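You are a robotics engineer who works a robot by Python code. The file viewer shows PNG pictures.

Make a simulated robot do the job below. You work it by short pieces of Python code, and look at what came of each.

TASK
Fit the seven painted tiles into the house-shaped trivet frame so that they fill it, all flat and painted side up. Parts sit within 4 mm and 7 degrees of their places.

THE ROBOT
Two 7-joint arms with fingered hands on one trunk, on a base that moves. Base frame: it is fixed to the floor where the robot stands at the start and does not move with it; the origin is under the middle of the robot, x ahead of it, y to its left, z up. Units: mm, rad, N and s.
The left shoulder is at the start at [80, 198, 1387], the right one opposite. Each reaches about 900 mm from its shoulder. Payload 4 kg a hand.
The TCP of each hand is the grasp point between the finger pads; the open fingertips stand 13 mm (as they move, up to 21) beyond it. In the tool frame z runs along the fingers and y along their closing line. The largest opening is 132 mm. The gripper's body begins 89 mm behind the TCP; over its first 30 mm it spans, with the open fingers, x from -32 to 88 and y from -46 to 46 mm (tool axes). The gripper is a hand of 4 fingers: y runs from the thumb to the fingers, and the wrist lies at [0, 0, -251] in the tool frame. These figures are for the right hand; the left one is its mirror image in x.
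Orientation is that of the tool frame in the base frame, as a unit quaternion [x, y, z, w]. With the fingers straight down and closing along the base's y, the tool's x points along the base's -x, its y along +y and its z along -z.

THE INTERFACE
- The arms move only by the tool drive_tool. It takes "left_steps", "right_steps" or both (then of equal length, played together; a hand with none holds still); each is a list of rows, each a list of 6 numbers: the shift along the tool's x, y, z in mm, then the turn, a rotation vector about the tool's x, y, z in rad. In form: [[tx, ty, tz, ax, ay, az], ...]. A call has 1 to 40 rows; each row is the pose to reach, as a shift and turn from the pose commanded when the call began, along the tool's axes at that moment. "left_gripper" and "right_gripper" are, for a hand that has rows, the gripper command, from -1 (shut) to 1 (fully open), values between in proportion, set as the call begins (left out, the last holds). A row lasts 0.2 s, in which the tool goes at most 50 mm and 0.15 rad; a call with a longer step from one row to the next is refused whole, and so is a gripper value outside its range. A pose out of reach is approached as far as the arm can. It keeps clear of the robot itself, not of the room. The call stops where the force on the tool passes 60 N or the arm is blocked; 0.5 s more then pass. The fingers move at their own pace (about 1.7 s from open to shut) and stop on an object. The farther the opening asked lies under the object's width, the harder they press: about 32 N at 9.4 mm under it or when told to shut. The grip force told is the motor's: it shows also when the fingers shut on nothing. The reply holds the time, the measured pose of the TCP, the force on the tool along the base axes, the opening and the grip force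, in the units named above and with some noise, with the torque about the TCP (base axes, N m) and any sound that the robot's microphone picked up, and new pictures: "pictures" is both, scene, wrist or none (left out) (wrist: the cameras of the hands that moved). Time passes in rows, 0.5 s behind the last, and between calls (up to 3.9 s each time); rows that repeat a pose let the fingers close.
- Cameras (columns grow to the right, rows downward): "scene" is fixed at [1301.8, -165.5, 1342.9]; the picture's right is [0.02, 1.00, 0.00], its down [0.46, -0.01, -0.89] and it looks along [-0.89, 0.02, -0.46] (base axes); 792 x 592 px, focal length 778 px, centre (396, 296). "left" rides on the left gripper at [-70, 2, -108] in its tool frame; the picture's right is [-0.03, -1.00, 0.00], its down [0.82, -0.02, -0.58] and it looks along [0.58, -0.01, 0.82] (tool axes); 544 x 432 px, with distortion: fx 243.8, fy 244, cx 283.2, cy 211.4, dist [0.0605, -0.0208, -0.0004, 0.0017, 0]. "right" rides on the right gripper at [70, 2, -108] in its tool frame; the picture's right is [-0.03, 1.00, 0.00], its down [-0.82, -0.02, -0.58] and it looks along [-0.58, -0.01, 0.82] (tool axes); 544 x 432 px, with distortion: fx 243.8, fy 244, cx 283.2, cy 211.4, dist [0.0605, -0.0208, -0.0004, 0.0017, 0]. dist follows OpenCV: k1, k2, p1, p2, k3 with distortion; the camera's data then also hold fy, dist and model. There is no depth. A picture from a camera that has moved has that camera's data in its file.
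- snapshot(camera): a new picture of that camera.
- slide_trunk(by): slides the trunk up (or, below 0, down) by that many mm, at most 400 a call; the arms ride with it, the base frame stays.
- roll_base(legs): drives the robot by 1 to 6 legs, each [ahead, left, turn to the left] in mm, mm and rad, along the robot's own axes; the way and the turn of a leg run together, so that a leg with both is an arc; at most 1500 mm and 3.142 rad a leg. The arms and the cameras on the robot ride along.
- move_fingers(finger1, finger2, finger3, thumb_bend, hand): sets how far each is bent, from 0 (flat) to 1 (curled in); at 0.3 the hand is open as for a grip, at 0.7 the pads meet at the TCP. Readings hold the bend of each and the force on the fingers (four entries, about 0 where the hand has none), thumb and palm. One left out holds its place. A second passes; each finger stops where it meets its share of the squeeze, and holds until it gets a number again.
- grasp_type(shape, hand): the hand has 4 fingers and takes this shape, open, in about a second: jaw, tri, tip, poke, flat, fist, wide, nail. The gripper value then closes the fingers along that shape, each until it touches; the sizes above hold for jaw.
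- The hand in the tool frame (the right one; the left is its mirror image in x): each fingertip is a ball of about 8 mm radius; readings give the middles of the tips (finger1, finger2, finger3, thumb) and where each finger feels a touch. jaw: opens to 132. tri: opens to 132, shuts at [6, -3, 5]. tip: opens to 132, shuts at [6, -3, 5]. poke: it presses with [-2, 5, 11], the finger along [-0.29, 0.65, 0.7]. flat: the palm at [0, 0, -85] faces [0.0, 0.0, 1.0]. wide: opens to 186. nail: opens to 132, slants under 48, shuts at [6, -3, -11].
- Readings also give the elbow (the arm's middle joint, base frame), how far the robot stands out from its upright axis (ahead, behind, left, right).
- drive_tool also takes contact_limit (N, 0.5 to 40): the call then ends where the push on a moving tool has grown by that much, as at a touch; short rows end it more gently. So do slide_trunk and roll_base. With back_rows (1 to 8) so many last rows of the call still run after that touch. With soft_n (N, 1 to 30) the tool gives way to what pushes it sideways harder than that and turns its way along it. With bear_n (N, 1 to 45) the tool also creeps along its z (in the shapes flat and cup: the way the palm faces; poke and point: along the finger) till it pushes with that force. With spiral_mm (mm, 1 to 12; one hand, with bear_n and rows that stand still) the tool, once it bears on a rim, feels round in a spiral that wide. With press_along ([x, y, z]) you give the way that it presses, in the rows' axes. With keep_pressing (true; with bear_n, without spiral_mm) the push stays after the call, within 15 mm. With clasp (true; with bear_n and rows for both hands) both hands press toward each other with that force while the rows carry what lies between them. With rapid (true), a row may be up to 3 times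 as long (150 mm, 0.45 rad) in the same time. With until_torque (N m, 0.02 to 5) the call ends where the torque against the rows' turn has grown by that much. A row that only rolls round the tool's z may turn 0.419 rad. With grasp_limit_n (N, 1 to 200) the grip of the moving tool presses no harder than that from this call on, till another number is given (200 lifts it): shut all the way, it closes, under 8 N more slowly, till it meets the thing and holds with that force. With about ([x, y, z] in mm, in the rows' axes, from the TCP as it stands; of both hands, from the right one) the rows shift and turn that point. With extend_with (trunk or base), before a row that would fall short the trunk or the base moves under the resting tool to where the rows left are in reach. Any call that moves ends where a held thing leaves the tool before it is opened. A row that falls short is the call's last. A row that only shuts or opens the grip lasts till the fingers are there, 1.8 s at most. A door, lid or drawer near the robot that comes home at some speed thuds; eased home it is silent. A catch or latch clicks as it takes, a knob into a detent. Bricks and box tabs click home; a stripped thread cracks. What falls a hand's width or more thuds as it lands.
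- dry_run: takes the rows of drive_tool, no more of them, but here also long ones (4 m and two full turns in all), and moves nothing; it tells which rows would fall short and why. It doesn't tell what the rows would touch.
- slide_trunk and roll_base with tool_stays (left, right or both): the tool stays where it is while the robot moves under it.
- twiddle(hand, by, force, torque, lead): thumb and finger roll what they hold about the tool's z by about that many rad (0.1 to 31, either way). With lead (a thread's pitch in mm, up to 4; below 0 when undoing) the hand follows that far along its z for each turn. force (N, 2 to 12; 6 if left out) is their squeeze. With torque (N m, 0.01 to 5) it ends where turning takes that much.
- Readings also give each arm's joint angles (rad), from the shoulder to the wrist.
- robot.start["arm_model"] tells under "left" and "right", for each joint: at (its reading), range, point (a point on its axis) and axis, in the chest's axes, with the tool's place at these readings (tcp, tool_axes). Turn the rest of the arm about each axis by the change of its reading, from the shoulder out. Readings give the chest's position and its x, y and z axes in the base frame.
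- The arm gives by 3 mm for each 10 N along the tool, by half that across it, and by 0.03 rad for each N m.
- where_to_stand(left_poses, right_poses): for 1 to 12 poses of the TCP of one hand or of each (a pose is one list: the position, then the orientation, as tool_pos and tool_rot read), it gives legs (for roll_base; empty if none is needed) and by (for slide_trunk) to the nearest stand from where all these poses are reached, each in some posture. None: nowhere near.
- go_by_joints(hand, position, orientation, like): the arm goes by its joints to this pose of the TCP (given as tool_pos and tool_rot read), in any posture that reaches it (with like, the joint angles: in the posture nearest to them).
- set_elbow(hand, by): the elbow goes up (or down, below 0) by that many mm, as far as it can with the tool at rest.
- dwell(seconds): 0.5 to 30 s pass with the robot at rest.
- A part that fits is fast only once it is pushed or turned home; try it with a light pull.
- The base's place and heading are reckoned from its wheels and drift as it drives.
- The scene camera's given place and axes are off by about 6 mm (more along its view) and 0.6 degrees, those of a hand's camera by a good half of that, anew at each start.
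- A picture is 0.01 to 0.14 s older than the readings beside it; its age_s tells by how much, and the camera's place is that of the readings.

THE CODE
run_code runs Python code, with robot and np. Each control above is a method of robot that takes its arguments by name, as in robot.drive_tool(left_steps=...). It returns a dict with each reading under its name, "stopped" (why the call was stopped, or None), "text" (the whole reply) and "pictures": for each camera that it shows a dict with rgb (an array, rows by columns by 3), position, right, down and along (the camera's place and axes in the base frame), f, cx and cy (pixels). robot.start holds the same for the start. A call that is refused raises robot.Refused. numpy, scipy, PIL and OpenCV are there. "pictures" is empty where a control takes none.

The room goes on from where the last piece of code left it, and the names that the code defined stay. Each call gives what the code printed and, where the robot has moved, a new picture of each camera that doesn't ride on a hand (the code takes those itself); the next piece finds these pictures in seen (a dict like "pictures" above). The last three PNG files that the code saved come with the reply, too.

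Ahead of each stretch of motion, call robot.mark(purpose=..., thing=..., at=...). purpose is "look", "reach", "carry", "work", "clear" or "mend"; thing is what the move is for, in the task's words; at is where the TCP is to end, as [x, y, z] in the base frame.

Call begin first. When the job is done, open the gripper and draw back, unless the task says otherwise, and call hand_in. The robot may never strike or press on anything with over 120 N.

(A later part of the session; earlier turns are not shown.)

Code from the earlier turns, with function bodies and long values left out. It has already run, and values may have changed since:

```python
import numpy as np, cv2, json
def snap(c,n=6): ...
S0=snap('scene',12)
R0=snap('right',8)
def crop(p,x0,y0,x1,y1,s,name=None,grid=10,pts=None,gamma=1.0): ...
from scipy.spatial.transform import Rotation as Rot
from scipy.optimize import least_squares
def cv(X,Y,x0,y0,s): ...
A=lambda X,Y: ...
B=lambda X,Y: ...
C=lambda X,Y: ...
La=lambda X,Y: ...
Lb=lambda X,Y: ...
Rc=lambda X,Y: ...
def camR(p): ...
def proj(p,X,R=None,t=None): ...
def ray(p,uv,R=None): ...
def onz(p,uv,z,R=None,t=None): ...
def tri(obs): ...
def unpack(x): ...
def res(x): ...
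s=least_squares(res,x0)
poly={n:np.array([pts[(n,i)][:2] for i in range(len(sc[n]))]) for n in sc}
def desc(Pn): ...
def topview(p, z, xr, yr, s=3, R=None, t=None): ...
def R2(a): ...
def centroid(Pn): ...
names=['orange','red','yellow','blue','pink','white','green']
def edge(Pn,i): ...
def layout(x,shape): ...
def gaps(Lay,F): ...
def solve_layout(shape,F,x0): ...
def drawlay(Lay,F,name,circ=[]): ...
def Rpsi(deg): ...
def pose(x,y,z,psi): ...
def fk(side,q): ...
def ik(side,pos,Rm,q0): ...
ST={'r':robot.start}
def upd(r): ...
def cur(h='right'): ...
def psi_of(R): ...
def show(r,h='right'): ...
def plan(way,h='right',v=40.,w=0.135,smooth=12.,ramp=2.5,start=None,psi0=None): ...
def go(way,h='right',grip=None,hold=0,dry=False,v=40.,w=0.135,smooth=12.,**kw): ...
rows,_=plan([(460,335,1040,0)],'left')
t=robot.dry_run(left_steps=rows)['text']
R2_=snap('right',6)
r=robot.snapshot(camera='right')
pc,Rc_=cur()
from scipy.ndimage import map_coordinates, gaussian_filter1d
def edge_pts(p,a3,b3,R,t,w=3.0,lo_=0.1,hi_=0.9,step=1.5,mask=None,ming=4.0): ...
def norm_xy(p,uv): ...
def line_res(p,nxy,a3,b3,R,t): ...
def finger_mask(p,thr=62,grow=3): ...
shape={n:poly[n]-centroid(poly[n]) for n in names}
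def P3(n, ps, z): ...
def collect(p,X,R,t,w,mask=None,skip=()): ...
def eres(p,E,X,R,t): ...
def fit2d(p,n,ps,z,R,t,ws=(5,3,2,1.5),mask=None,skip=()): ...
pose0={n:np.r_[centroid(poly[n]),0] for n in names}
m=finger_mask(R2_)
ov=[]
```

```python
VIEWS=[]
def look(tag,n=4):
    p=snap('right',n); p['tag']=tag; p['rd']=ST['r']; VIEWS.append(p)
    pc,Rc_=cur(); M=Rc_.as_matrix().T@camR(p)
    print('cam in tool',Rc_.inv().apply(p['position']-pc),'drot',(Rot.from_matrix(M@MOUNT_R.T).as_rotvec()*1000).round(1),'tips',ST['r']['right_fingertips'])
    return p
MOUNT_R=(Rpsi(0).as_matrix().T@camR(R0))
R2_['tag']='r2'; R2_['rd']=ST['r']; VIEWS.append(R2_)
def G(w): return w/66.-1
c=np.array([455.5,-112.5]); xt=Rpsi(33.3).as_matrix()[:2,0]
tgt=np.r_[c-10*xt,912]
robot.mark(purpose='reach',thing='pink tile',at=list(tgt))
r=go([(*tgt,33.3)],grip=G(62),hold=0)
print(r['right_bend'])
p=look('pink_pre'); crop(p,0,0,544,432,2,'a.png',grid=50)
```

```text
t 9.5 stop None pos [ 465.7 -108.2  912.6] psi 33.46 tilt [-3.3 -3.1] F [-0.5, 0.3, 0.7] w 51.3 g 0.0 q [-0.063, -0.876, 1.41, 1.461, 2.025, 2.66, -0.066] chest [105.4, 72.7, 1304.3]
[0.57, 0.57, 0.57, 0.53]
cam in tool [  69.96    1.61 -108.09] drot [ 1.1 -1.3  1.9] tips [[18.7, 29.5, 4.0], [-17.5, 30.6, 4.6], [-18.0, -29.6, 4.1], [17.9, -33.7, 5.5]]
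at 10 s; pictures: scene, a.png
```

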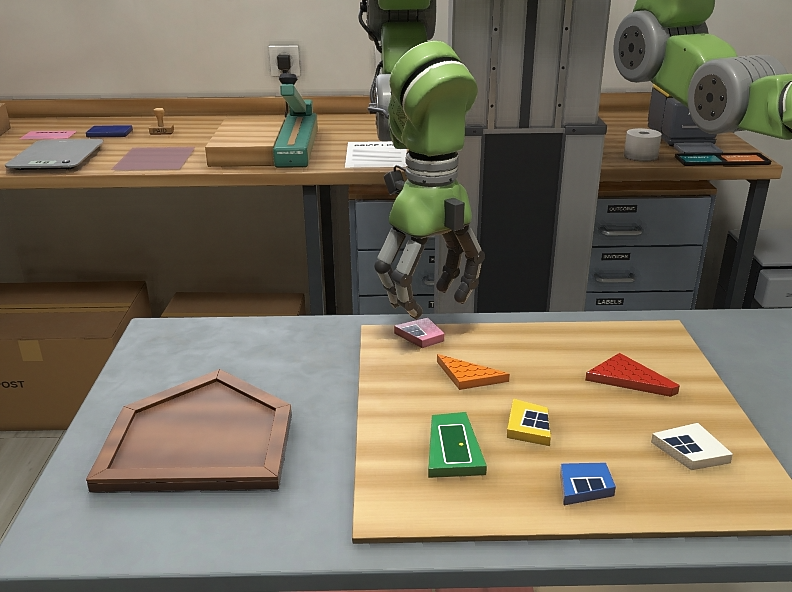

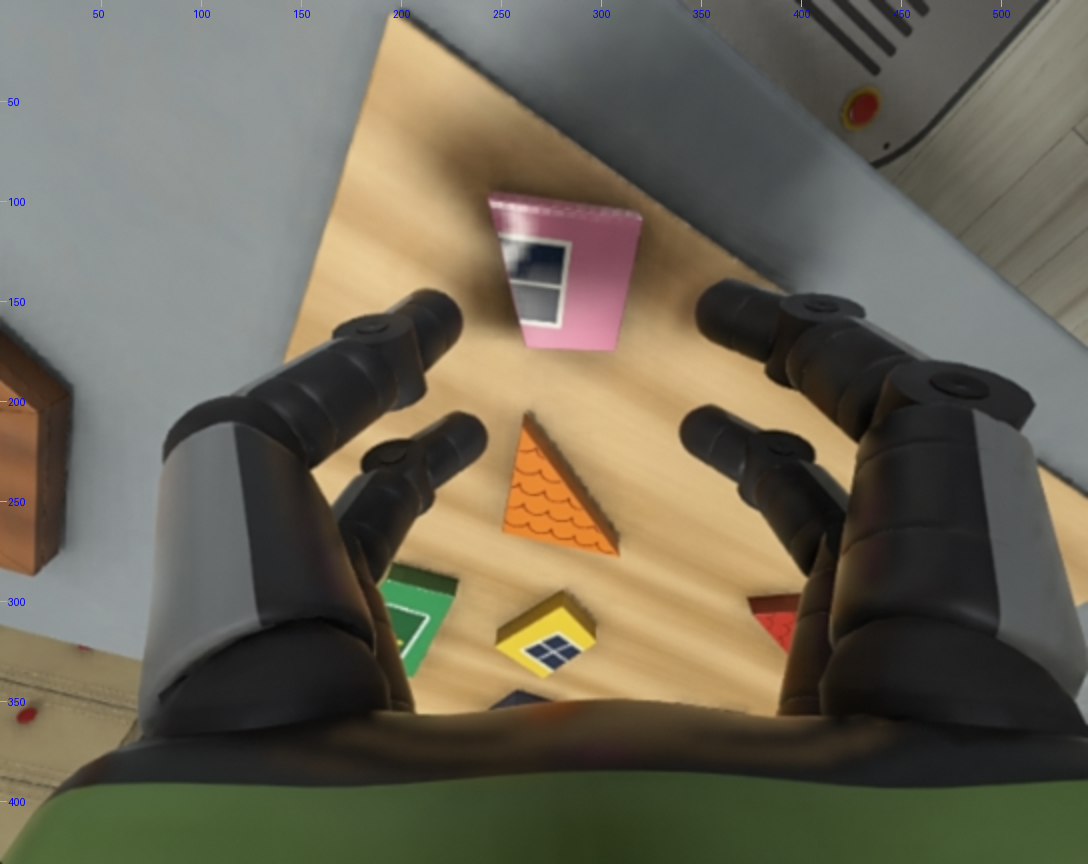

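```python
p2=snap('right',3)
print(p['position'],p2['position'],np.abs(p2['rgb']-p['rgb']).mean())
MOUNT_T=np.array([70,2,-108.])
def circles(p,tips,Rm=None,tm=None,r=8):
    Rm=MOUNT_R if Rm is None else Rm; tm=MOUNT_T if tm is None else tm
    out=[]
    for c in tips:
        c=np.array(c,float); d=c-tm; D=np.linalg.norm(d); d/=D
        a=np.cross(d,[1,0,0]); a/=np.linalg.norm(a); b=np.cross(d,a); th=np.linspace(0,2*np.pi,40)
        rr=r/np.sqrt(1-(r/D)**2)
        out.append(proj(p,c+rr*(np.cos(th)[:,None]*a+np.sin(th)[:,None]*b),Rm,tm))
    return out
crop(p2,150,80,440,270,4,'a.png',pts=circles(p2,ST['r']['right_fingertips']),gamma=0.6)
crop(R0,90,120,500,270,3,'b.png',pts=circles(p2,robot.start['right_fingertips']),gamma=0.6)
S1=snap('scene',4); crop(S1,350,170,510,360,6,'c.png',gamma=0.8)
```

```text
[ 406.8 -145.1 1021. ] [ 406.8 -145.1 1021. ] 5.3357697
at 10 s; pictures: a.png, b.png, c.png
```

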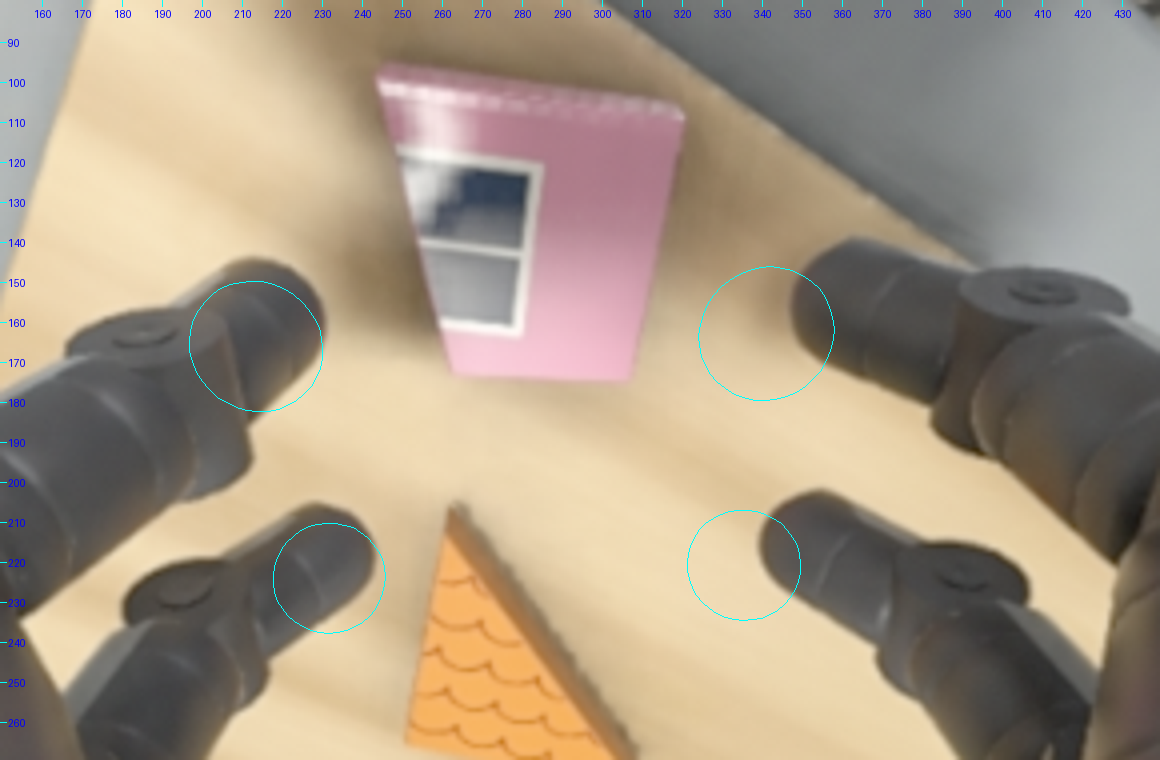

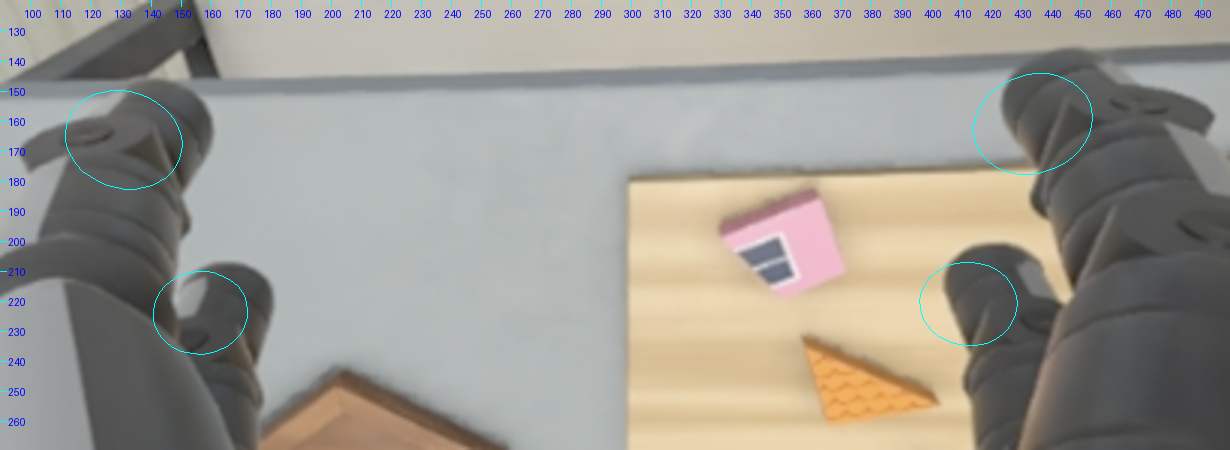

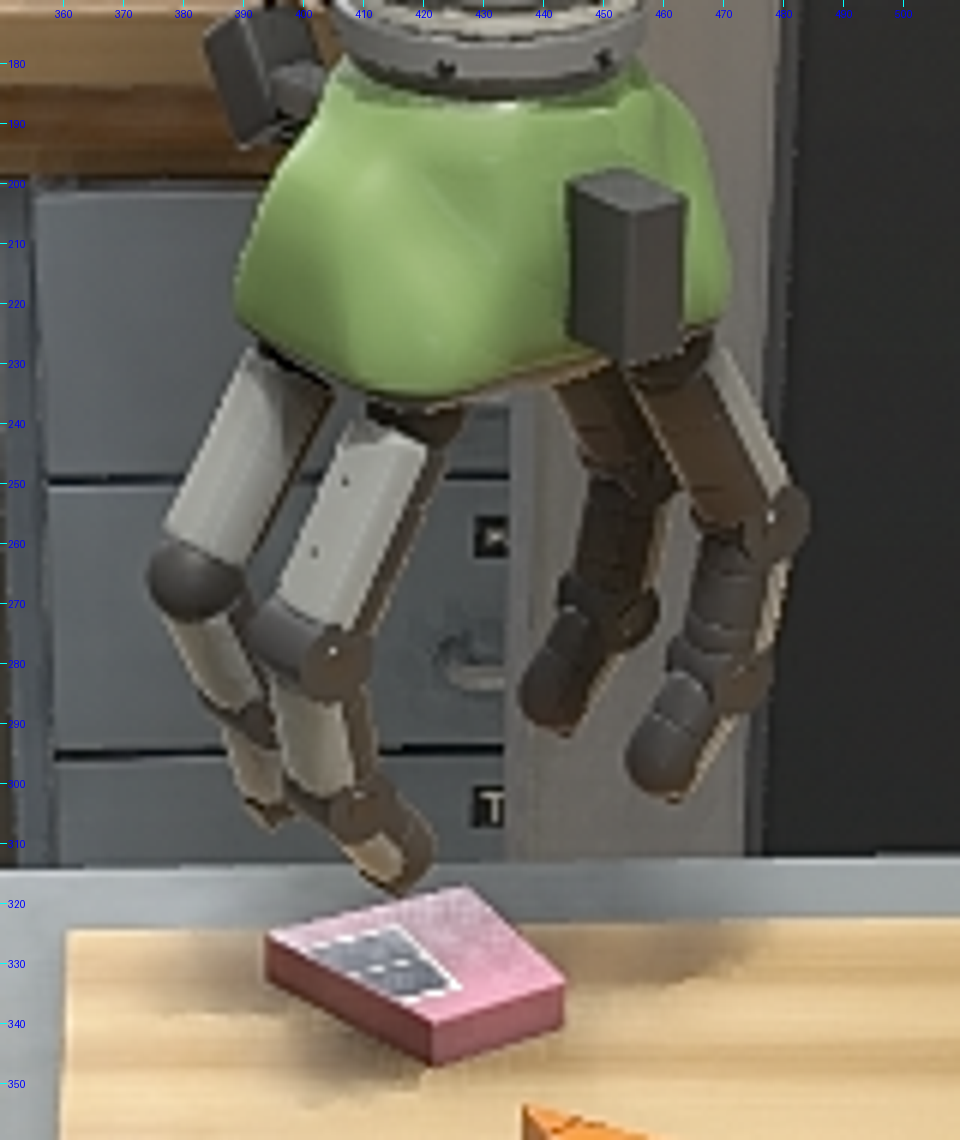

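```python
# fingertip silhouettes in the open hand (pad side only)
def tip_edges(p,tips,Rm,tm,w,angs):
    out=[]
    for c,(a0,a1) in zip(tips,angs):
        C_=circles(p,[c],Rm,tm)[0]; cc=C_[:-1].mean(0)
        an=np.degrees(np.arctan2(-(C_[:,1]-cc[1]),C_[:,0]-cc[0]))%360
        rad=np.linalg.norm(C_-cc,axis=1); o=np.argsort(an)
        uv=[]
        g=p['rgb'].mean(2)
        for a in np.linspace(a0,a1,14):
            r0=np.interp(a%360,an[o],rad[o],period=360); ds=np.arange(-w,w+.01,0.125)
            d=np.array([np.cos(np.radians(a)),-np.sin(np.radians(a))]); Q=cc+(r0+ds)[:,None]*d
            pr=gaussian_filter1d(map_coordinates(g,[Q[:,1],Q[:,0]],order=3),3,order=1)
            uv.append(Q[np.argmax(pr)])
        out.append(np.array(uv))
    return out
tips0=np.array(robot.start['right_fingertips'])
tm0=MOUNT_T+[-2.5,-5,0]
TE=tip_edges(R2_,tips0,MOUNT_R,tm0,4,[(110,215),(110,215),(-30,70),(-30,70)])
crop(R2_,90,120,500,270,3,'b.png',pts=circles(R2_,tips0,MOUNT_R,tm0)+[[q] for e in TE for q in e],gamma=0.6)
def tipres(p,TE,tips,Rm,tm,rad=8):
    r=[]
    for c,uv in zip(tips,TE):
        d=ray(p,uv,Rm); r+=list(np.linalg.norm(np.cross(c-tm,d),axis=1)-rad)
    return np.array(r)
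for tt in (tips0,np.array([[18,74,5],[-18,74,5],[-18,-74,5],[18,-74,5.]])):
    s_=least_squares(lambda x:np.r_[tipres(R2_,TE,tt,Rot.from_rotvec(x[:3]).as_matrix()@MOUNT_R,MOUNT_T+x[3:6])/0.3,x[:3]/0.005],np.r_[0,0,0,-2,-5,0])
    print(s_.x.round(4).tolist(),np.std(s_.fun[:-3])*0.3)
crop(R2_,120,135,190,235,10,'a.png',pts=[[q] for e in TE for q in e],gamma=0.6)
crop(R2_,395,125,465,235,10,'c.png',pts=[[q] for e in TE for q in e],gamma=0.6)
```

```text
[-0.0096, 0.0078, 0.0053, -2.6328, -5.8291, -2.6952] 0.3030076572634026
[0.0028, 0.0076, 0.0054, -2.6152, -4.1569, -2.8802] 0.36610569772724405
at 10 s; pictures: b.png, a.png, c.png
```

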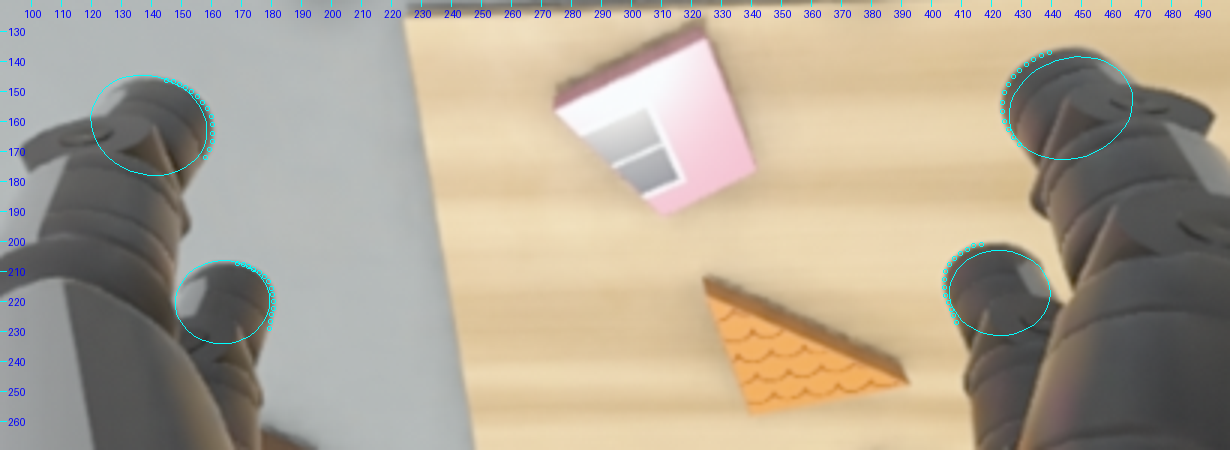

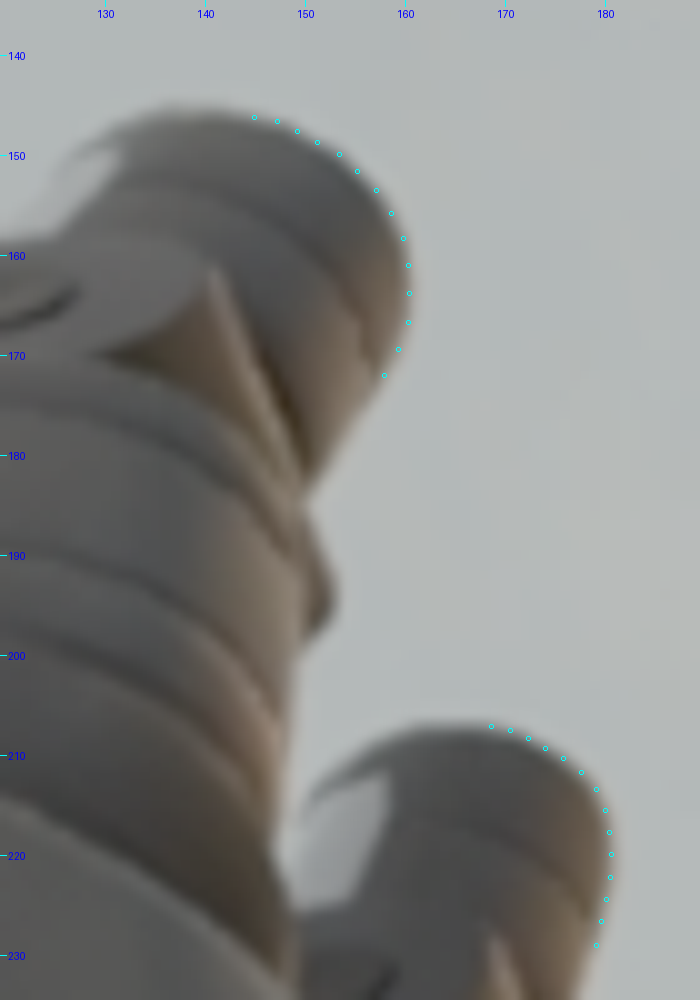

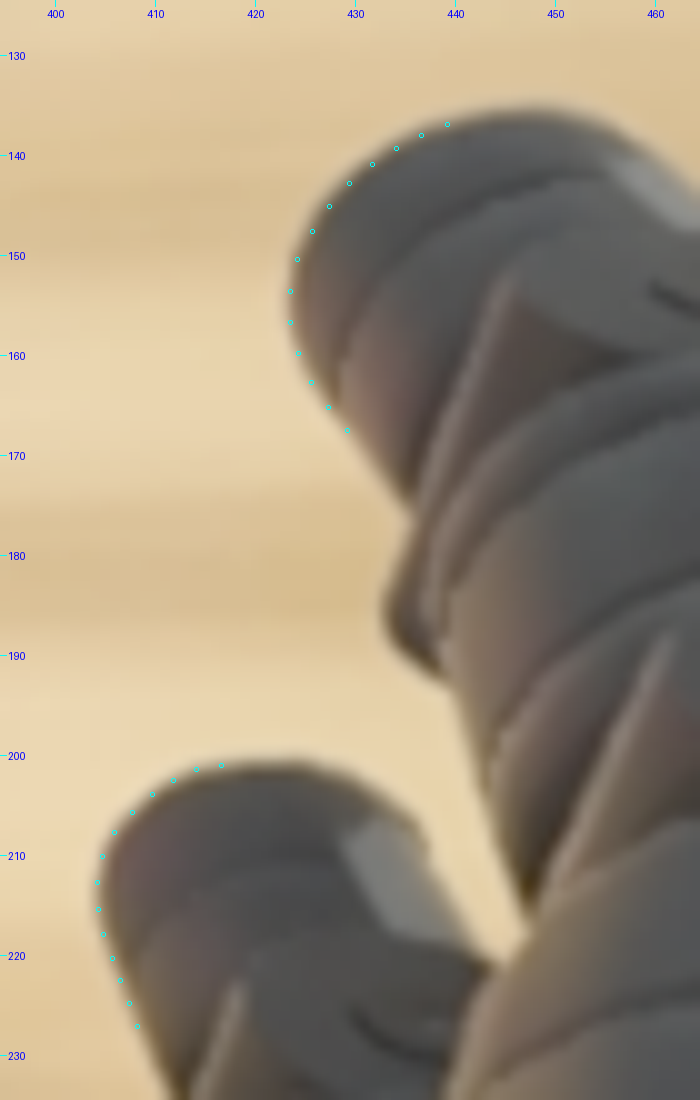

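```python
objs=names+['fin','fout']
CAL=dict(he=np.r_[0,0.003,0,-1.5,-4.5,-1.5], sc=np.r_[s.x[:3] if False else [-0.0047,-0.0019,0.0001],3.6,2.0,3.0], zt=862.06, zf=859.97, zp=867.)
POSE={n+'0':pose0[n].copy() for n in names}; POSE['frame0']=pose0['fin'].copy()
def toolpose(p):
    Rt=camR(p)@MOUNT_R.T; return Rt,p['position']-Rt@MOUNT_T
def campose(p,cal=None,dv=None):
    cal=CAL if cal is None else cal
    if 'dist' not in p:
        return Rot.from_rotvec(cal['sc'][:3]).as_matrix()@camR(p),p['position']+cal['sc'][3:]
    Rt,tt=toolpose(p)
    dv=p.get('dv',np.zeros(6)) if dv is None else dv
    Rt=Rot.from_rotvec(dv[:3]).as_matrix()@Rt; tt=tt+dv[3:]
    return Rt@Rot.from_rotvec(cal['he'][:3]).as_matrix()@MOUNT_R, tt+Rt@(MOUNT_T+cal['he'][3:])
def item(n,k=None):
    # (shape, pose key, z key)
    if n in('fin','fout'): return (n,k or 'frame0','zf')
    return (n,k or n+'0','zt' if k is None else 'zp')
def overlay(p,items=None):
    R,t=campose(p); return [proj(p,P3(n,POSE[k],CAL[z]),R,t) for n,k,z in (items or p['items'])]
def recollect(p,w,prefit=False):
    R,t=campose(p); p['E']=[]
    if 'mask' not in p: p['mask']=finger_mask(p) if 'dist' in p else None
    for n,k,z in p['items']:
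        ps=POSE[k]; skip=p.get('skip',{}).get(n,())
        if prefit:
            try: ps,E,e=fit2d(p,n,ps,CAL[z],R,t,ws=prefit,mask=p['mask'],skip=skip)
            except Exception as ex: E=[]
        else: E=collect(p,P3(n,ps,CAL[z]),R,t,w,p['mask'],skip)
        p['E'].append(E)
from scipy.sparse import lil_matrix
NOMTIPS=np.array([[18,74,5],[-18,74,5],[-18,-74,5],[18,-74,5.]])
def BA(views,sig_t=0.4,sig_r=0.0012,zprior=None,freeshape=True):
    hv=[p for p in views if 'dist' in p]
    pk=sorted({k for p in views for n,k,z in p['items'] if not k.endswith('0')})
    so=[n for n in objs if any(n==i[0] for p in views for i in p['items'])] if freeshape else []
    def pack():
        return np.r_[CAL['he'],CAL['sc'],CAL['zt'],CAL['zf'],CAL['zp'],np.concatenate([p.get('dv',np.zeros(6)) for p in hv]),np.concatenate([shape[n].ravel() for n in so]+[POSE[k] for k in pk]+[np.zeros(0)])]
    sh0={n:shape[n].copy() for n in so}
    def setx(x):
        CAL['he']=x[:6].copy();CAL['sc']=x[6:12].copy();CAL['zt'],CAL['zf'],CAL['zp']=x[12:15]; i=15
        for p in hv: p['dv']=x[i:i+6].copy(); i+=6
        for n in so: m=shape[n].size; shape[n]=x[i:i+m].reshape(-1,2).copy(); i+=m
        for k in pk: POSE[k]=x[i:i+3].copy(); i+=3
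    def rob(r): return np.sign(r)*np.sqrt(np.log1p((r/0.35)**2))
    def f(x):
        setx(x); r=[]
        for p in views:
            R,t=campose(p)
            for (n,k,z),E in zip(p['items'],p['E']):
                X=P3(n,POSE[k],CAL[z])
                for i,uv,nx in E:
                    r.append(rob(line_res(p,nx,X[i],X[(i+1)%len(X)],R,t))*np.sqrt(min(1,5/len(nx))))
        he=CAL['he']
        r.append(tipres(R2_,TE,NOMTIPS,Rot.from_rotvec(he[:3]).as_matrix()@MOUNT_R,MOUNT_T+he[3:],8.3)/2.0)
        r+=[he[:3]/0.006,he[3:]/3.5,CAL['sc'][:3]/0.01,CAL['sc'][3:]/8,[(CAL['zp']-CAL['zf']-6.9)/0.4]]
        if zprior: r.append([(CAL['zt']-zprior[0])/zprior[1]])
        for p in hv: r+=[p['dv'][:3]/sig_r,p['dv'][3:]/sig_t]
        for n in so: r.append((shape[n]-sh0[n]).ravel()/10)
        return np.concatenate(r)
    s_=least_squares(f,pack(),x_scale='jac',max_nfev=12); setx(s_.x)
    cov=np.linalg.pinv(s_.jac.T@s_.jac); sd=np.sqrt(np.diag(cov))
    print('cost %.1f n %d'%(s_.cost,len(s_.fun)),'he',(CAL['he'][:3]*1000).round(1),CAL['he'][3:],'sd',(sd[:3]*1000).round(1),sd[3:6],'z',np.array([CAL['zt'],CAL['zf'],CAL['zp']]),sd[12:15])
def world(n,k=None):
    n,k,z=item(n,k); return P3(n,POSE[k],CAL[z])
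S0['items']=[item(n) for n in objs]; S0['tag']='S0'
R2_['items']=[item(n) for n in ['pink','orange','yellow','green']]
V1=VIEWS[-1]; V1['items']=[item(n) for n in ['pink','orange','yellow']]
ALL=[S0,R2_,V1]
recollect(S0,1.5)
for p in ALL[1:]: recollect(p,2,prefit=(5,3,2))
BA(ALL)
for p in ALL: recollect(p,1.5)
BA(ALL)
for p in ALL[1:]: print(p['tag'],p['dv'][:3]*1000,p['dv'][3:])
for n in objs: print(n,centroid(world(n)[:,:2]),desc(shape[n]))
crop(V1,170,80,400,350,4,'a.png',pts=overlay(V1))
crop(S0,380,305,745,515,4,'b.png',pts=overlay(S0))
```

```text
cost 45.0 n 1910 he [3.5 4.9 4.3] [-3.04 -4.08 -1.63] sd [2.9 2.9 3.3] [0.63 0.61 0.67] z [861.   858.95 865.85] [1.25 3.11 3.14]
cost 41.9 n 1902 he [3.9 5.6 5.3] [-3.05 -3.98 -1.73] sd [2.9 2.9 3.3] [0.63 0.61 0.67] z [860.65 858.21 865.11] [1.24 3.09 3.12]
r2 [-0.3  -0.23 -0.22] [ 0.02 -0.35  0.07]
pink_pre [-0.12  0.52  0.07] [-0.03  0.34 -0.07]
orange [553.41 -68.44] len [90.46 60.28 63.42] dir [  60.92  -74.7  -160.74] ang [41.67 44.38 93.96] area -1907
red [562.35 114.85] len [64.95 84.83 12.02 93.49] dir [ 129.76   34.53  -63.8  -111.09] ang [ 60.86  84.77  81.66 132.71] area -3156
yellow [647.18 -14.94] len [38.17 50.86 43.56 55.31] dir [  62.77   -7.78 -109.26  165.27] ang [ 77.51 109.44  78.53  94.53] area -2116
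blue [740.27  22.17] len [43.04 34.07 50.63 45.87] dir [ 89.74   0.57 -77.19 172.5 ] ang [ 97.25  90.83 102.23  69.69] area -1822
pink [ 458.41 -117.89] len [47.78 45.3  32.07 49.86] dir [ 114.9    23.73  -60.99 -137.75] ang [ 72.65  88.83  95.28 103.24] area -1860
white [690.46 140.58] len [55.03 53.22 43.72 50.93] dir [ 107.42   17.38  -77.28 -149.63] ang [ 77.05  89.96  85.34 107.65] area -2525
green [683.07 -96.44] len [36.45 88.13 56.49 85.3 ] dir [ 97.72   7.34 -87.66 173.9 ] ang [103.82  89.62  84.99  81.57] area -3989
fin [ 650.5  -354.94] len [ 93.67  96.08  95.96  94.27 150.25] dir [179.61 128.47  51.13  -0.2  -90.4 ] ang [ 90.01 128.85 102.67 128.66  89.8 ] area -18602
fout [ 651.34 -355.33] len [116.33 115.16 114.15 116.74 179.29] dir [179.73 128.32  51.14  -0.24 -90.2 ] ang [ 89.93 128.59 102.82 128.62  90.04] area -27300
at 10 s; pictures: a.png, b.png
```

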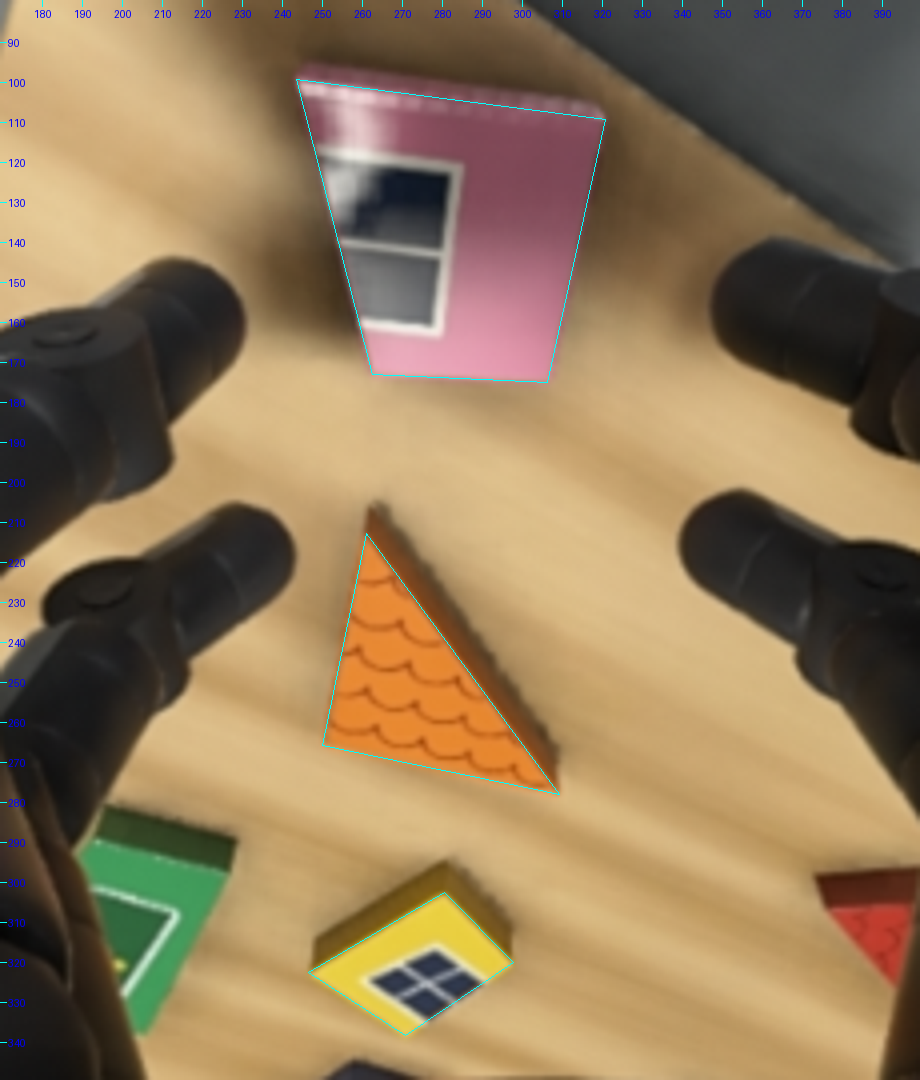

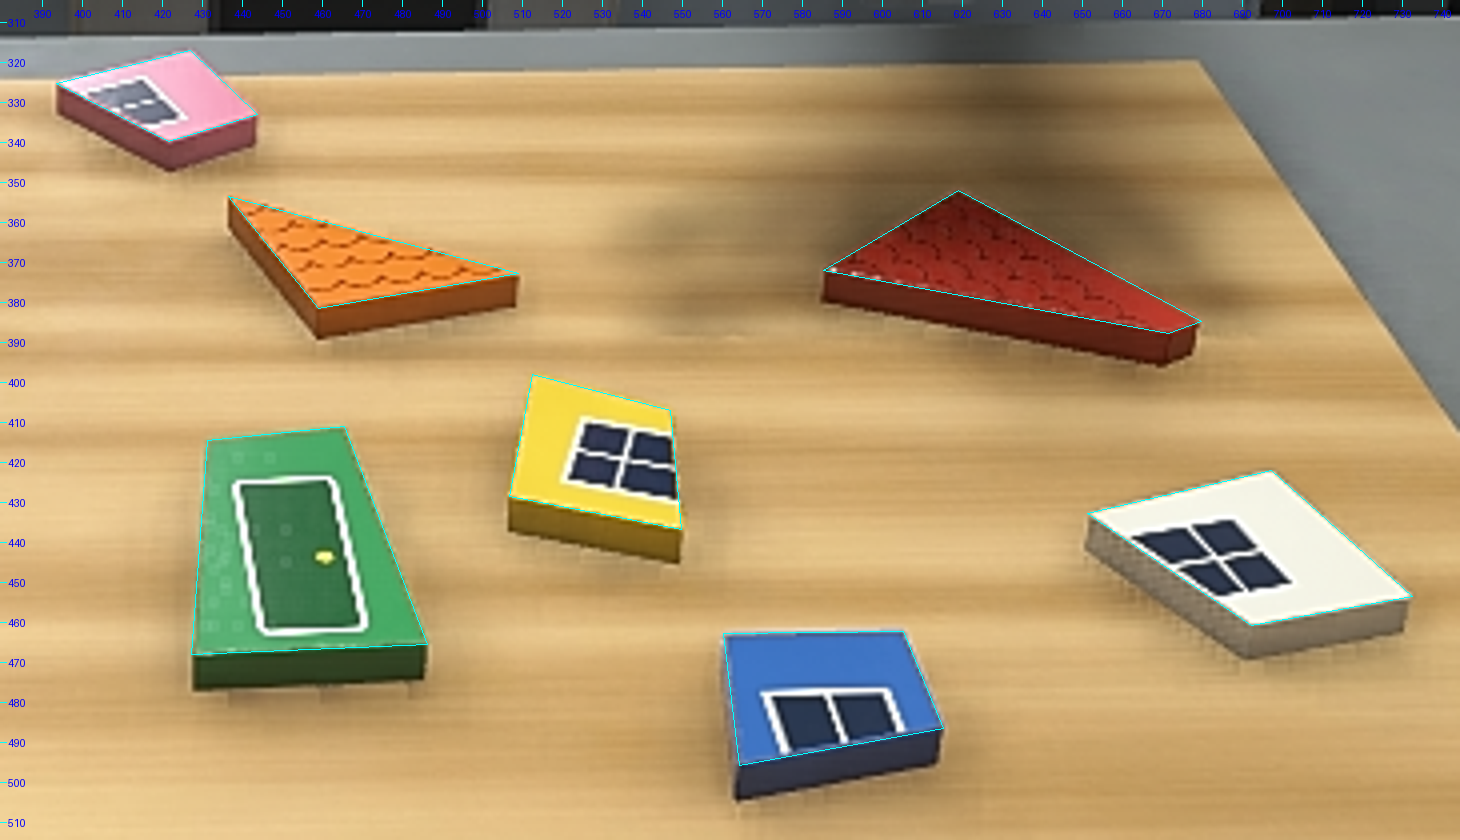

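```python
def sdist(Pn,q):
    best=(1e9,)
    for i in range(len(Pn)):
        a,b=Pn[i],Pn[(i+1)%len(Pn)]; L=np.linalg.norm(b-a); t=np.clip((q-a)@(b-a)/L,0,L)
        d=np.linalg.norm(a+t*(b-a)/L-q)
        if d<best[0]: best=(d,i,t,L-t)
    return best
def contacts(Pn,c,psi,xs=(18,-18)):
    M=Rpsi(psi).as_matrix()[:2,:2]; out=[]
    for x in xs:
        for sg in (1,-1):
            for y in np.arange(80,0,-0.1):
                b=sdist(Pn,c+M@[x,sg*y])
                if b[0]<=8: break
            out.append((x,round(sg*y,1),'edge',b[1],round(b[2],1),round(b[3],1)))
    return out
def bis_psi(Pn,e1,e2):
    n1=edge(Pn,e1)[2]; n2=edge(Pn,e2)[2]; y=n1-n2   # tool +y toward edge e1
    return np.degrees(np.arctan2(-y[0],y[1]))
W=world('pink')[:,:2]; psi=bis_psi(W,1,3); c=centroid(W); print(psi,c)
M=Rpsi(psi).as_matrix()[:2,:2]
c=c+M@[-0.8,0]
cs_=contacts(W,c,psi); print(cs_)
c=c+M@[0,np.mean([a[1] for a in cs_])]
robot.mark(purpose='reach',thing='pink tile',at=[*c,864])
r=go([(*c,890,psi),(*c,870,psi)],v=20)
print(r['right_fingertips'],r['right_bend'])
p=look('pink_low'); p['items']=[item(n) for n in ['pink','orange']]
crop(p,130,40,460,330,3,'a.png',pts=overlay(p))
```

```text
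32.99030031919436 [ 458.41 -117.89]
[(18, np.float64(31.5), 'edge', 1, np.float64(0.1), np.float64(45.2)), (18, np.float64(-30.4), 'edge', 3, np.float64(42.9), np.float64(6.9)), (-18, np.float64(25.6), 'edge', 1, np.float64(36.6), np.float64(8.7)), (-18, np.float64(-24.5), 'edge', 3, np.float64(6.5), np.float64(43.4))]
t 11.1 stop None pos [ 458.1 -116.4  869.7] psi 32.77 tilt [4.6 5.5] F [-0.2, -0.7, -0.1] w 61.7 g 0.1 q [-0.024, -0.808, 1.187, 1.562, 2.155, 2.51, 0.033] chest [105.3, 72.7, 1304.3]
[[18.3, 39.1, 5.2], [-18.8, 39.2, 5.1], [-18.2, -39.4, 4.8], [18.3, -39.9, 4.8]] [0.51, 0.51, 0.51, 0.51]
cam in tool [  68.98    0.17 -109.08] drot [ 2.4  1.  -0.4] tips [[18.3, 39.1, 5.2], [-18.8, 39.2, 5.1], [-18.2, -39.4, 4.8], [18.3, -39.9, 4.8]]
at 11 s; pictures: scene, a.png
```

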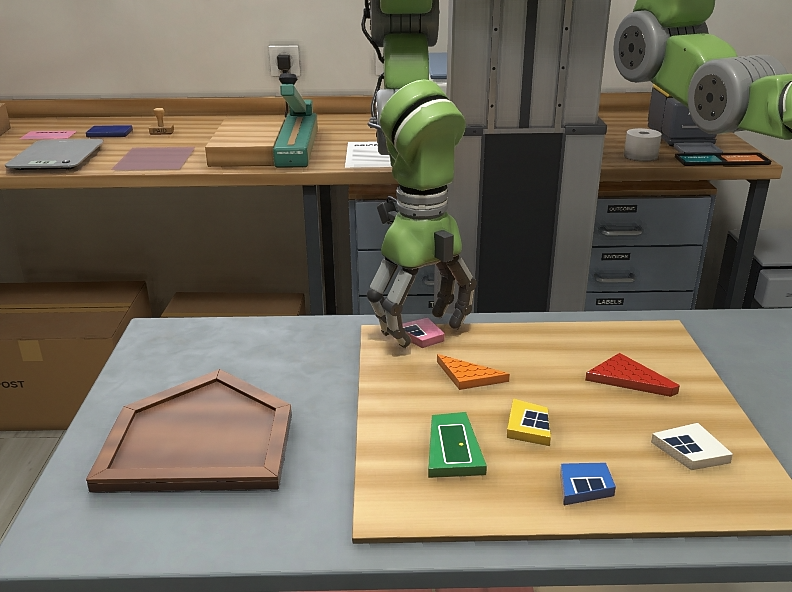

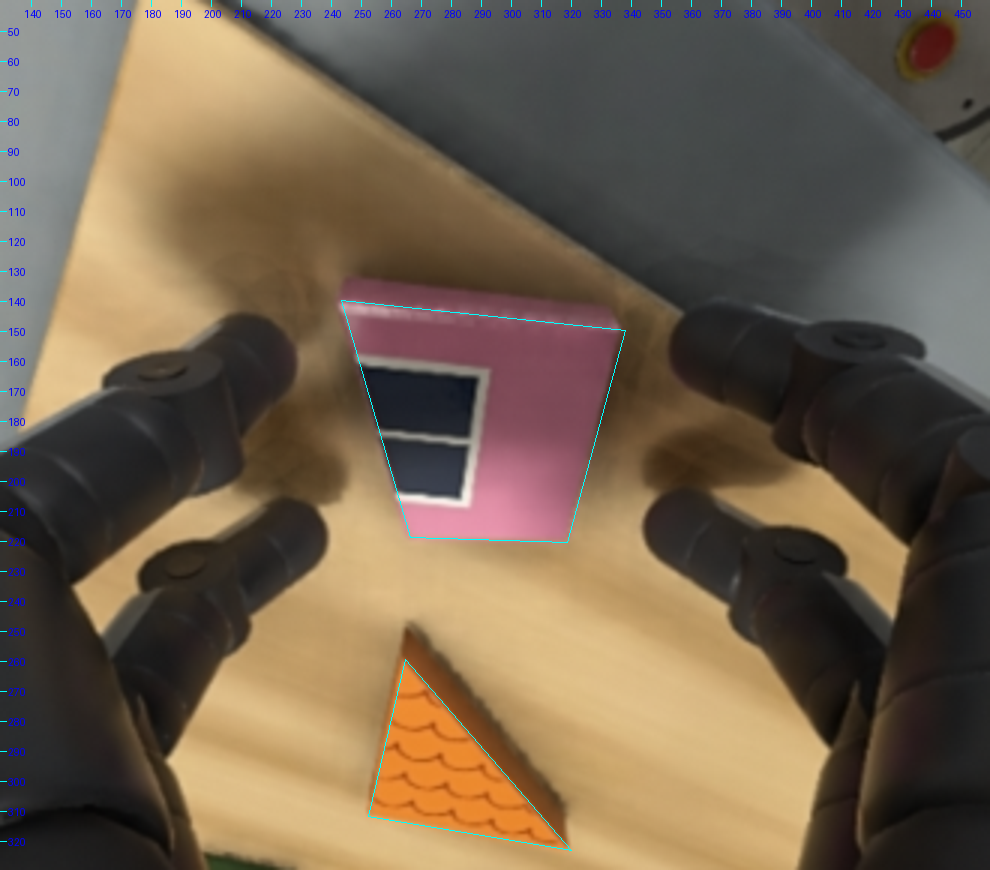

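```python
V2=VIEWS[-1]; recollect(V2,2,prefit=(4,3,2)); ALL.append(V2); BA(ALL)
for p in ALL: recollect(p,1.5)
BA(ALL)
for p in ALL[1:]:
    Rt,tt=toolpose(p); print(p['tag'],p['dv'][:3]*1000,p['dv'][3:],'camtool',tt,'reading',p['rd']['right_tool_pos'],'tilt',Rt[:2,2]*1000)
W=world('pink')[:,:2]; psi=bis_psi(W,1,3); c=centroid(W); print(psi,c,desc(W))
M=Rpsi(psi).as_matrix()[:2,:2]
c=c+M@[-4,0]
cs_=contacts(W,c,psi); print(cs_)
c=c+M@[0,np.mean([a[1] for a in cs_])]; print(c)
```

```text
cost 52.0 n 2160 he [4.6 5.5 5.6] [-3.13 -3.87 -1.67] sd [2.7 2.5 3.3] [0.59 0.59 0.66] z [860.52 857.82 864.72] [1.02 2.93 2.96]
cost 48.5 n 2157 he [4.7 5.4 6.1] [-3.08 -3.84 -1.71] sd [2.7 2.5 3.3] [0.59 0.59 0.66] z [860.42 857.3  864.2 ] [1.02 2.91 2.94]
r2 [-0.31 -0.32 -0.23] [-0.02 -0.41  0.13] camtool [ 432.71 -138.5   956.15] reading [429.9, -138.2, 955.7] tilt [-3.6  -0.85]
pink_pre [-0.27  0.6   0.08] [ 0.1   0.21 -0.18] camtool [ 466.19 -108.64  912.78] reading [465.7, -108.2, 912.6] tilt [-1.6 -3.3]
pink_low [ 0.09 -0.04 -0.05] [-0.08  0.19  0.05] camtool [ 459.97 -117.65  870.71] reading [458.1, -116.4, 869.7] tilt [5.07 2.91]
33.1353198574634 [ 458.53 -117.98] len [47.65 45.76 32.13 49.81] dir [ 115.76   23.99  -60.64 -137.72] ang [ 73.48  88.23  95.37 102.92] area -1870
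[(18, np.float64(30.9), 'edge', 1, np.float64(3.8), np.float64(42.0)), (18, np.float64(-29.9), 'edge', 3, np.float64(39.8), np.float64(10.0)), (-18, np.float64(25.1), 'edge', 1, np.float64(40.3), np.float64(5.5)), (-18, np.float64(-24.1), 'edge', 3, np.float64(3.4), np.float64(46.4))]
[ 461.6  -115.38]
at 11 s; pictures: none, as the robot has not moved
```

```python
def cur(h='right'):
    if h=='right':
        p=robot.snapshot(camera='right')['pictures']['right']; Rt,tt=toolpose(p); return tt,Rot.from_matrix(Rt)
    r=ST['r']; return np.array(r[h+'_tool_pos'],float),Rot.from_quat(r[h+'_tool_rot'])
def show(r,h='right'):
    p,R=cur(h); M=R.as_matrix()
    print('t',r['time'],'stop',r['stopped'],'pos',p,'read',r[h+'_tool_pos'],'psi %.2f'%psi_of(R),'tilt',(M[:2,2]*1000).round(1),'F',r[h+'_contact_force'],'w',r[h+'_width'],'g',r[h+'_gripper_force'],'q7',r[h+'_joint angles'][6],'chestz',r['chest position'][2])
def look(tag,n=4):
    p=snap('right',n); p['tag']=tag; p['rd']=ST['r']; VIEWS.append(p); return p
def rows_to(pts):
    p0,R0_=cur()
    return [[float(a) for a in list(R0_.inv().apply(np.array(q[:3])-p0))+list((R0_.inv()*Rpsi(q[3])).as_rotvec())] for q in pts]
def drive(rows,grip=None,**kw):
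    a=dict(right_steps=rows)
    if grip is not None: a['right_gripper']=float(grip)
    r=upd(robot.drive_tool(**a,**kw)); show(r); return r
robot.mark(purpose='reach',thing='pink tile',at=[*c,863])
r=drive(rows_to([(*c,z,psi) for z in [867.5,866]+list(np.arange(865.2,858,-0.7))]),contact_limit=2.5)
print(r['text'])
p=look('pink_touch'); p['items']=[item(n) for n in ['pink','orange']]
crop(p,130,40,460,330,3,'a.png',pts=overlay(p))
```

```text
t 13.2 stop stopped in row 8 (right hand): the force on the tool changed by as much as was asked; the commanded pose now lies on the row's line, as far along as the tool got pos [ 460.23 -112.92  861.17] read [459.7, -112.7, 863.1] psi 33.10 tilt [-2.8 -1.6] F [0.4, 0.7, 1.5] w 61.7 g 0.0 q7 0.058 chestz 1304.3
time: 13.2
left_tool_pos: [561.5, 407.5, 950.0]
left_tool_rot: [-0.001, 1.0, -0.001, 0.001]
left_contact_force: [0.5, 0.6, 0.5]
left_ft_torque: [0.03, -0.02, 0.01]
left_width: 131.9
left_gripper_force: 0.1
left_shape: jaw
left_bend: [0.3, 0.3, 0.3, 0.3]
left_finger forces: [0.1, 0.0, 0.0, 0.0, 0.0, 0.1]
left_fingertips: [[-18.0, 74.9, 5.4], [18.6, 74.0, 4.7], [17.9, -73.9, 5.0], [-18.3, -74.3, 5.1]]
left_joint angles: [0.353, -0.368, 1.513, 0.846, 2.058, 2.628, -3.009]
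left_elbow: [281.1, 307.2, 1110.1]
right_tool_pos: [459.7, -112.7, 863.1]
right_tool_rot: [-0.285, 0.959, 0.002, -0.001]
right_contact_force: [0.4, 0.7, 1.5]
right_ft_torque: [-0.03, 0.01, 0.01]
right_width: 61.7
right_gripper_force: 0.0
right_shape: tip
right_bend: [0.51, 0.51, 0.51, 0.51]
right_finger forces: [0.0, 0.5, 0.9, 0.1, 0.0, 0.1]
right_fingertips: [[18.3, 39.1, 5.2], [-18.8, 39.2, 5.1], [-18.2, -39.4, 4.8], [18.3, -39.9, 4.8]]
right_touch: [-, [-19.8, 39.7, 13.6], [-20.0, -39.5, 13.3], -]
right_joint angles: [-0.044, -0.785, 1.157, 1.552, 2.162, 2.492, 0.058]
right_elbow: [161.5, -125.5, 1042.5]
right joints allow a turn about the tool's z of: [3.142, -3.316]
trunk travel left (down, up): [-714.0, 126.0]
robot x, y, heading: [105.0, 74.3, 0.0]
stands out: [553.0, 275.0, 419.0, 275.0]
chest position: [105.2, 72.7, 1304.3]
chest axes: [[1.0, 0.0008, -0.0012], [-0.0008, 1.0, -0.0003], [0.0012, 0.0003, 1.0]]
stopped in row 8 (right hand): the force on the tool changed by as much as was asked; the commanded pose now lies on the row's line, as far along as the tool got
at 13 s; pictures: scene, a.png
```

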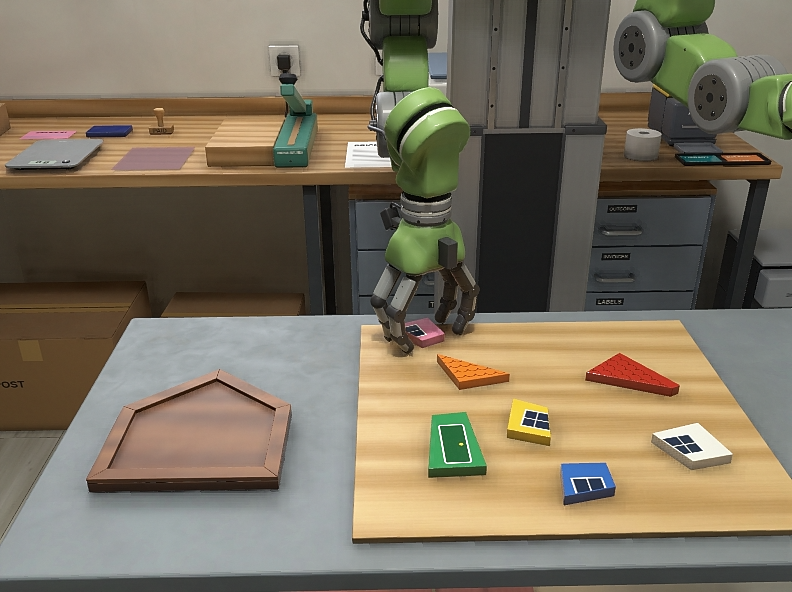

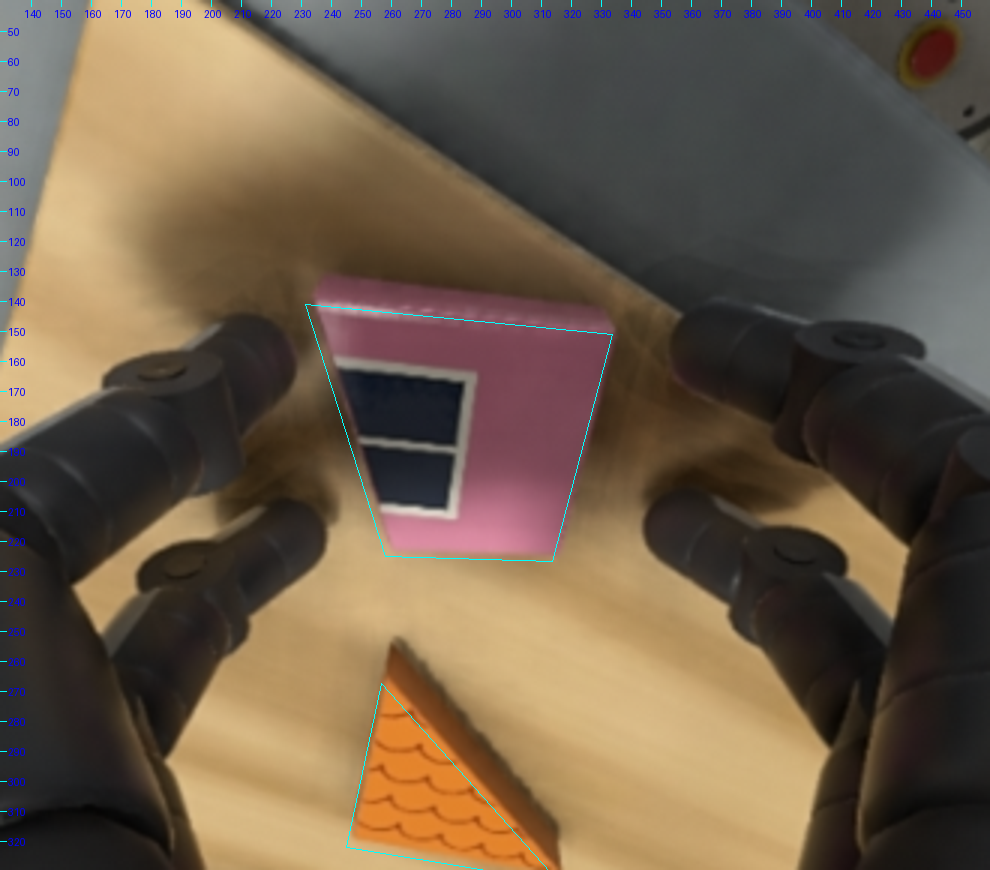

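```python
def toolpose_cam(p):
    Rt=camR(p)@MOUNT_R.T; return Rt,p['position']-Rt@MOUNT_T
def toolpose_rd(p):
    return Rot.from_quat(p['rd']['right_tool_rot']).as_matrix(),np.array(p['rd']['right_tool_pos'],float)
V3=VIEWS[-1]; recollect(V3,2,prefit=(5,3,2)); ALL.append(V3)
for src in (toolpose_cam,toolpose_rd):
    toolpose=src
    for p in ALL[1:]: p['dv']=np.zeros(6)
    BA(ALL,sig_t=0.7,sig_r=0.002)
    for p in ALL: recollect(p,1.5)
    BA(ALL,sig_t=0.7,sig_r=0.002)
    for p in ALL[1:]:
        Rt,tt=toolpose(p); print(p['tag'],p['dv'][:3]*1000,p['dv'][3:],tt+p['dv'][3:])
pl=robot.snapshot(camera='left')['pictures']['left']; Rl=Rot.from_quat(ST['r']['left_tool_rot'])
print(Rl.inv().apply(pl['position']-ST['r']['left_tool_pos']))
print(centroid(world('pink')[:,:2]))
```

```text
cost 61.1 n 2437 he [4.7 6.  5.6] [-2.75 -3.89 -1.97] sd [3.2 2.6 3.4] [0.63 0.66 0.68] z [859.66 856.5  863.4 ] [1.07 2.99 3.01]
cost 57.2 n 2427 he [4.4 6.4 5.5] [-2.79 -3.93 -2.01] sd [3.2 2.6 3.4] [0.63 0.66 0.68] z [859.49 856.23 863.13] [1.07 2.98 3.01]
r2 [-0.66  0.16 -0.15] [-0.27 -0.39  0.01] [ 432.44 -138.89  956.16]
pink_pre [-0.51  1.23  0.14] [-0.07  0.5  -0.55] [ 466.13 -108.14  912.24]
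pink_low [0.04 0.21 0.07] [-0.37  0.4  -0.48] [ 459.6  -117.25  870.23]
pink_touch [ 0.29 -0.74 -0.48] [ 0.68 -0.57  1.02] [ 460.91 -113.49  862.19]
cost 57.8 n 2427 he [6.1 6.  7.6] [-2.79 -3.38 -1.97] sd [3.2 2.7 3.4] [0.63 0.66 0.68] z [859.6  856.78 863.68] [1.07 2.98 3.01]
cost 56.9 n 2429 he [6.1 6.1 7. ] [-2.79 -3.39 -1.98] sd [3.2 2.7 3.4] [0.63 0.66 0.68] z [859.65 856.75 863.65] [1.07 2.98 3.01]
r2 [-0.53  0.71  0.12] [ 0.8  -0.06  0.26] [ 430.7  -138.26  955.96]
pink_pre [ 0.29  0.11 -1.  ] [-0.93  0.54 -0.04] [ 464.77 -107.66  912.56]
pink_low [ 0.18 -0.49  0.29] [ 0.36 -0.19  0.37] [ 458.46 -116.59  870.07]
pink_touch [-0.42  0.53 -0.05] [-0.22 -0.35 -0.58] [ 459.48 -113.05  862.52]
[ -71.22    0.94 -109.36]
[ 456.74 -117.08]
at 13 s; pictures: none, as the robot has not moved
```

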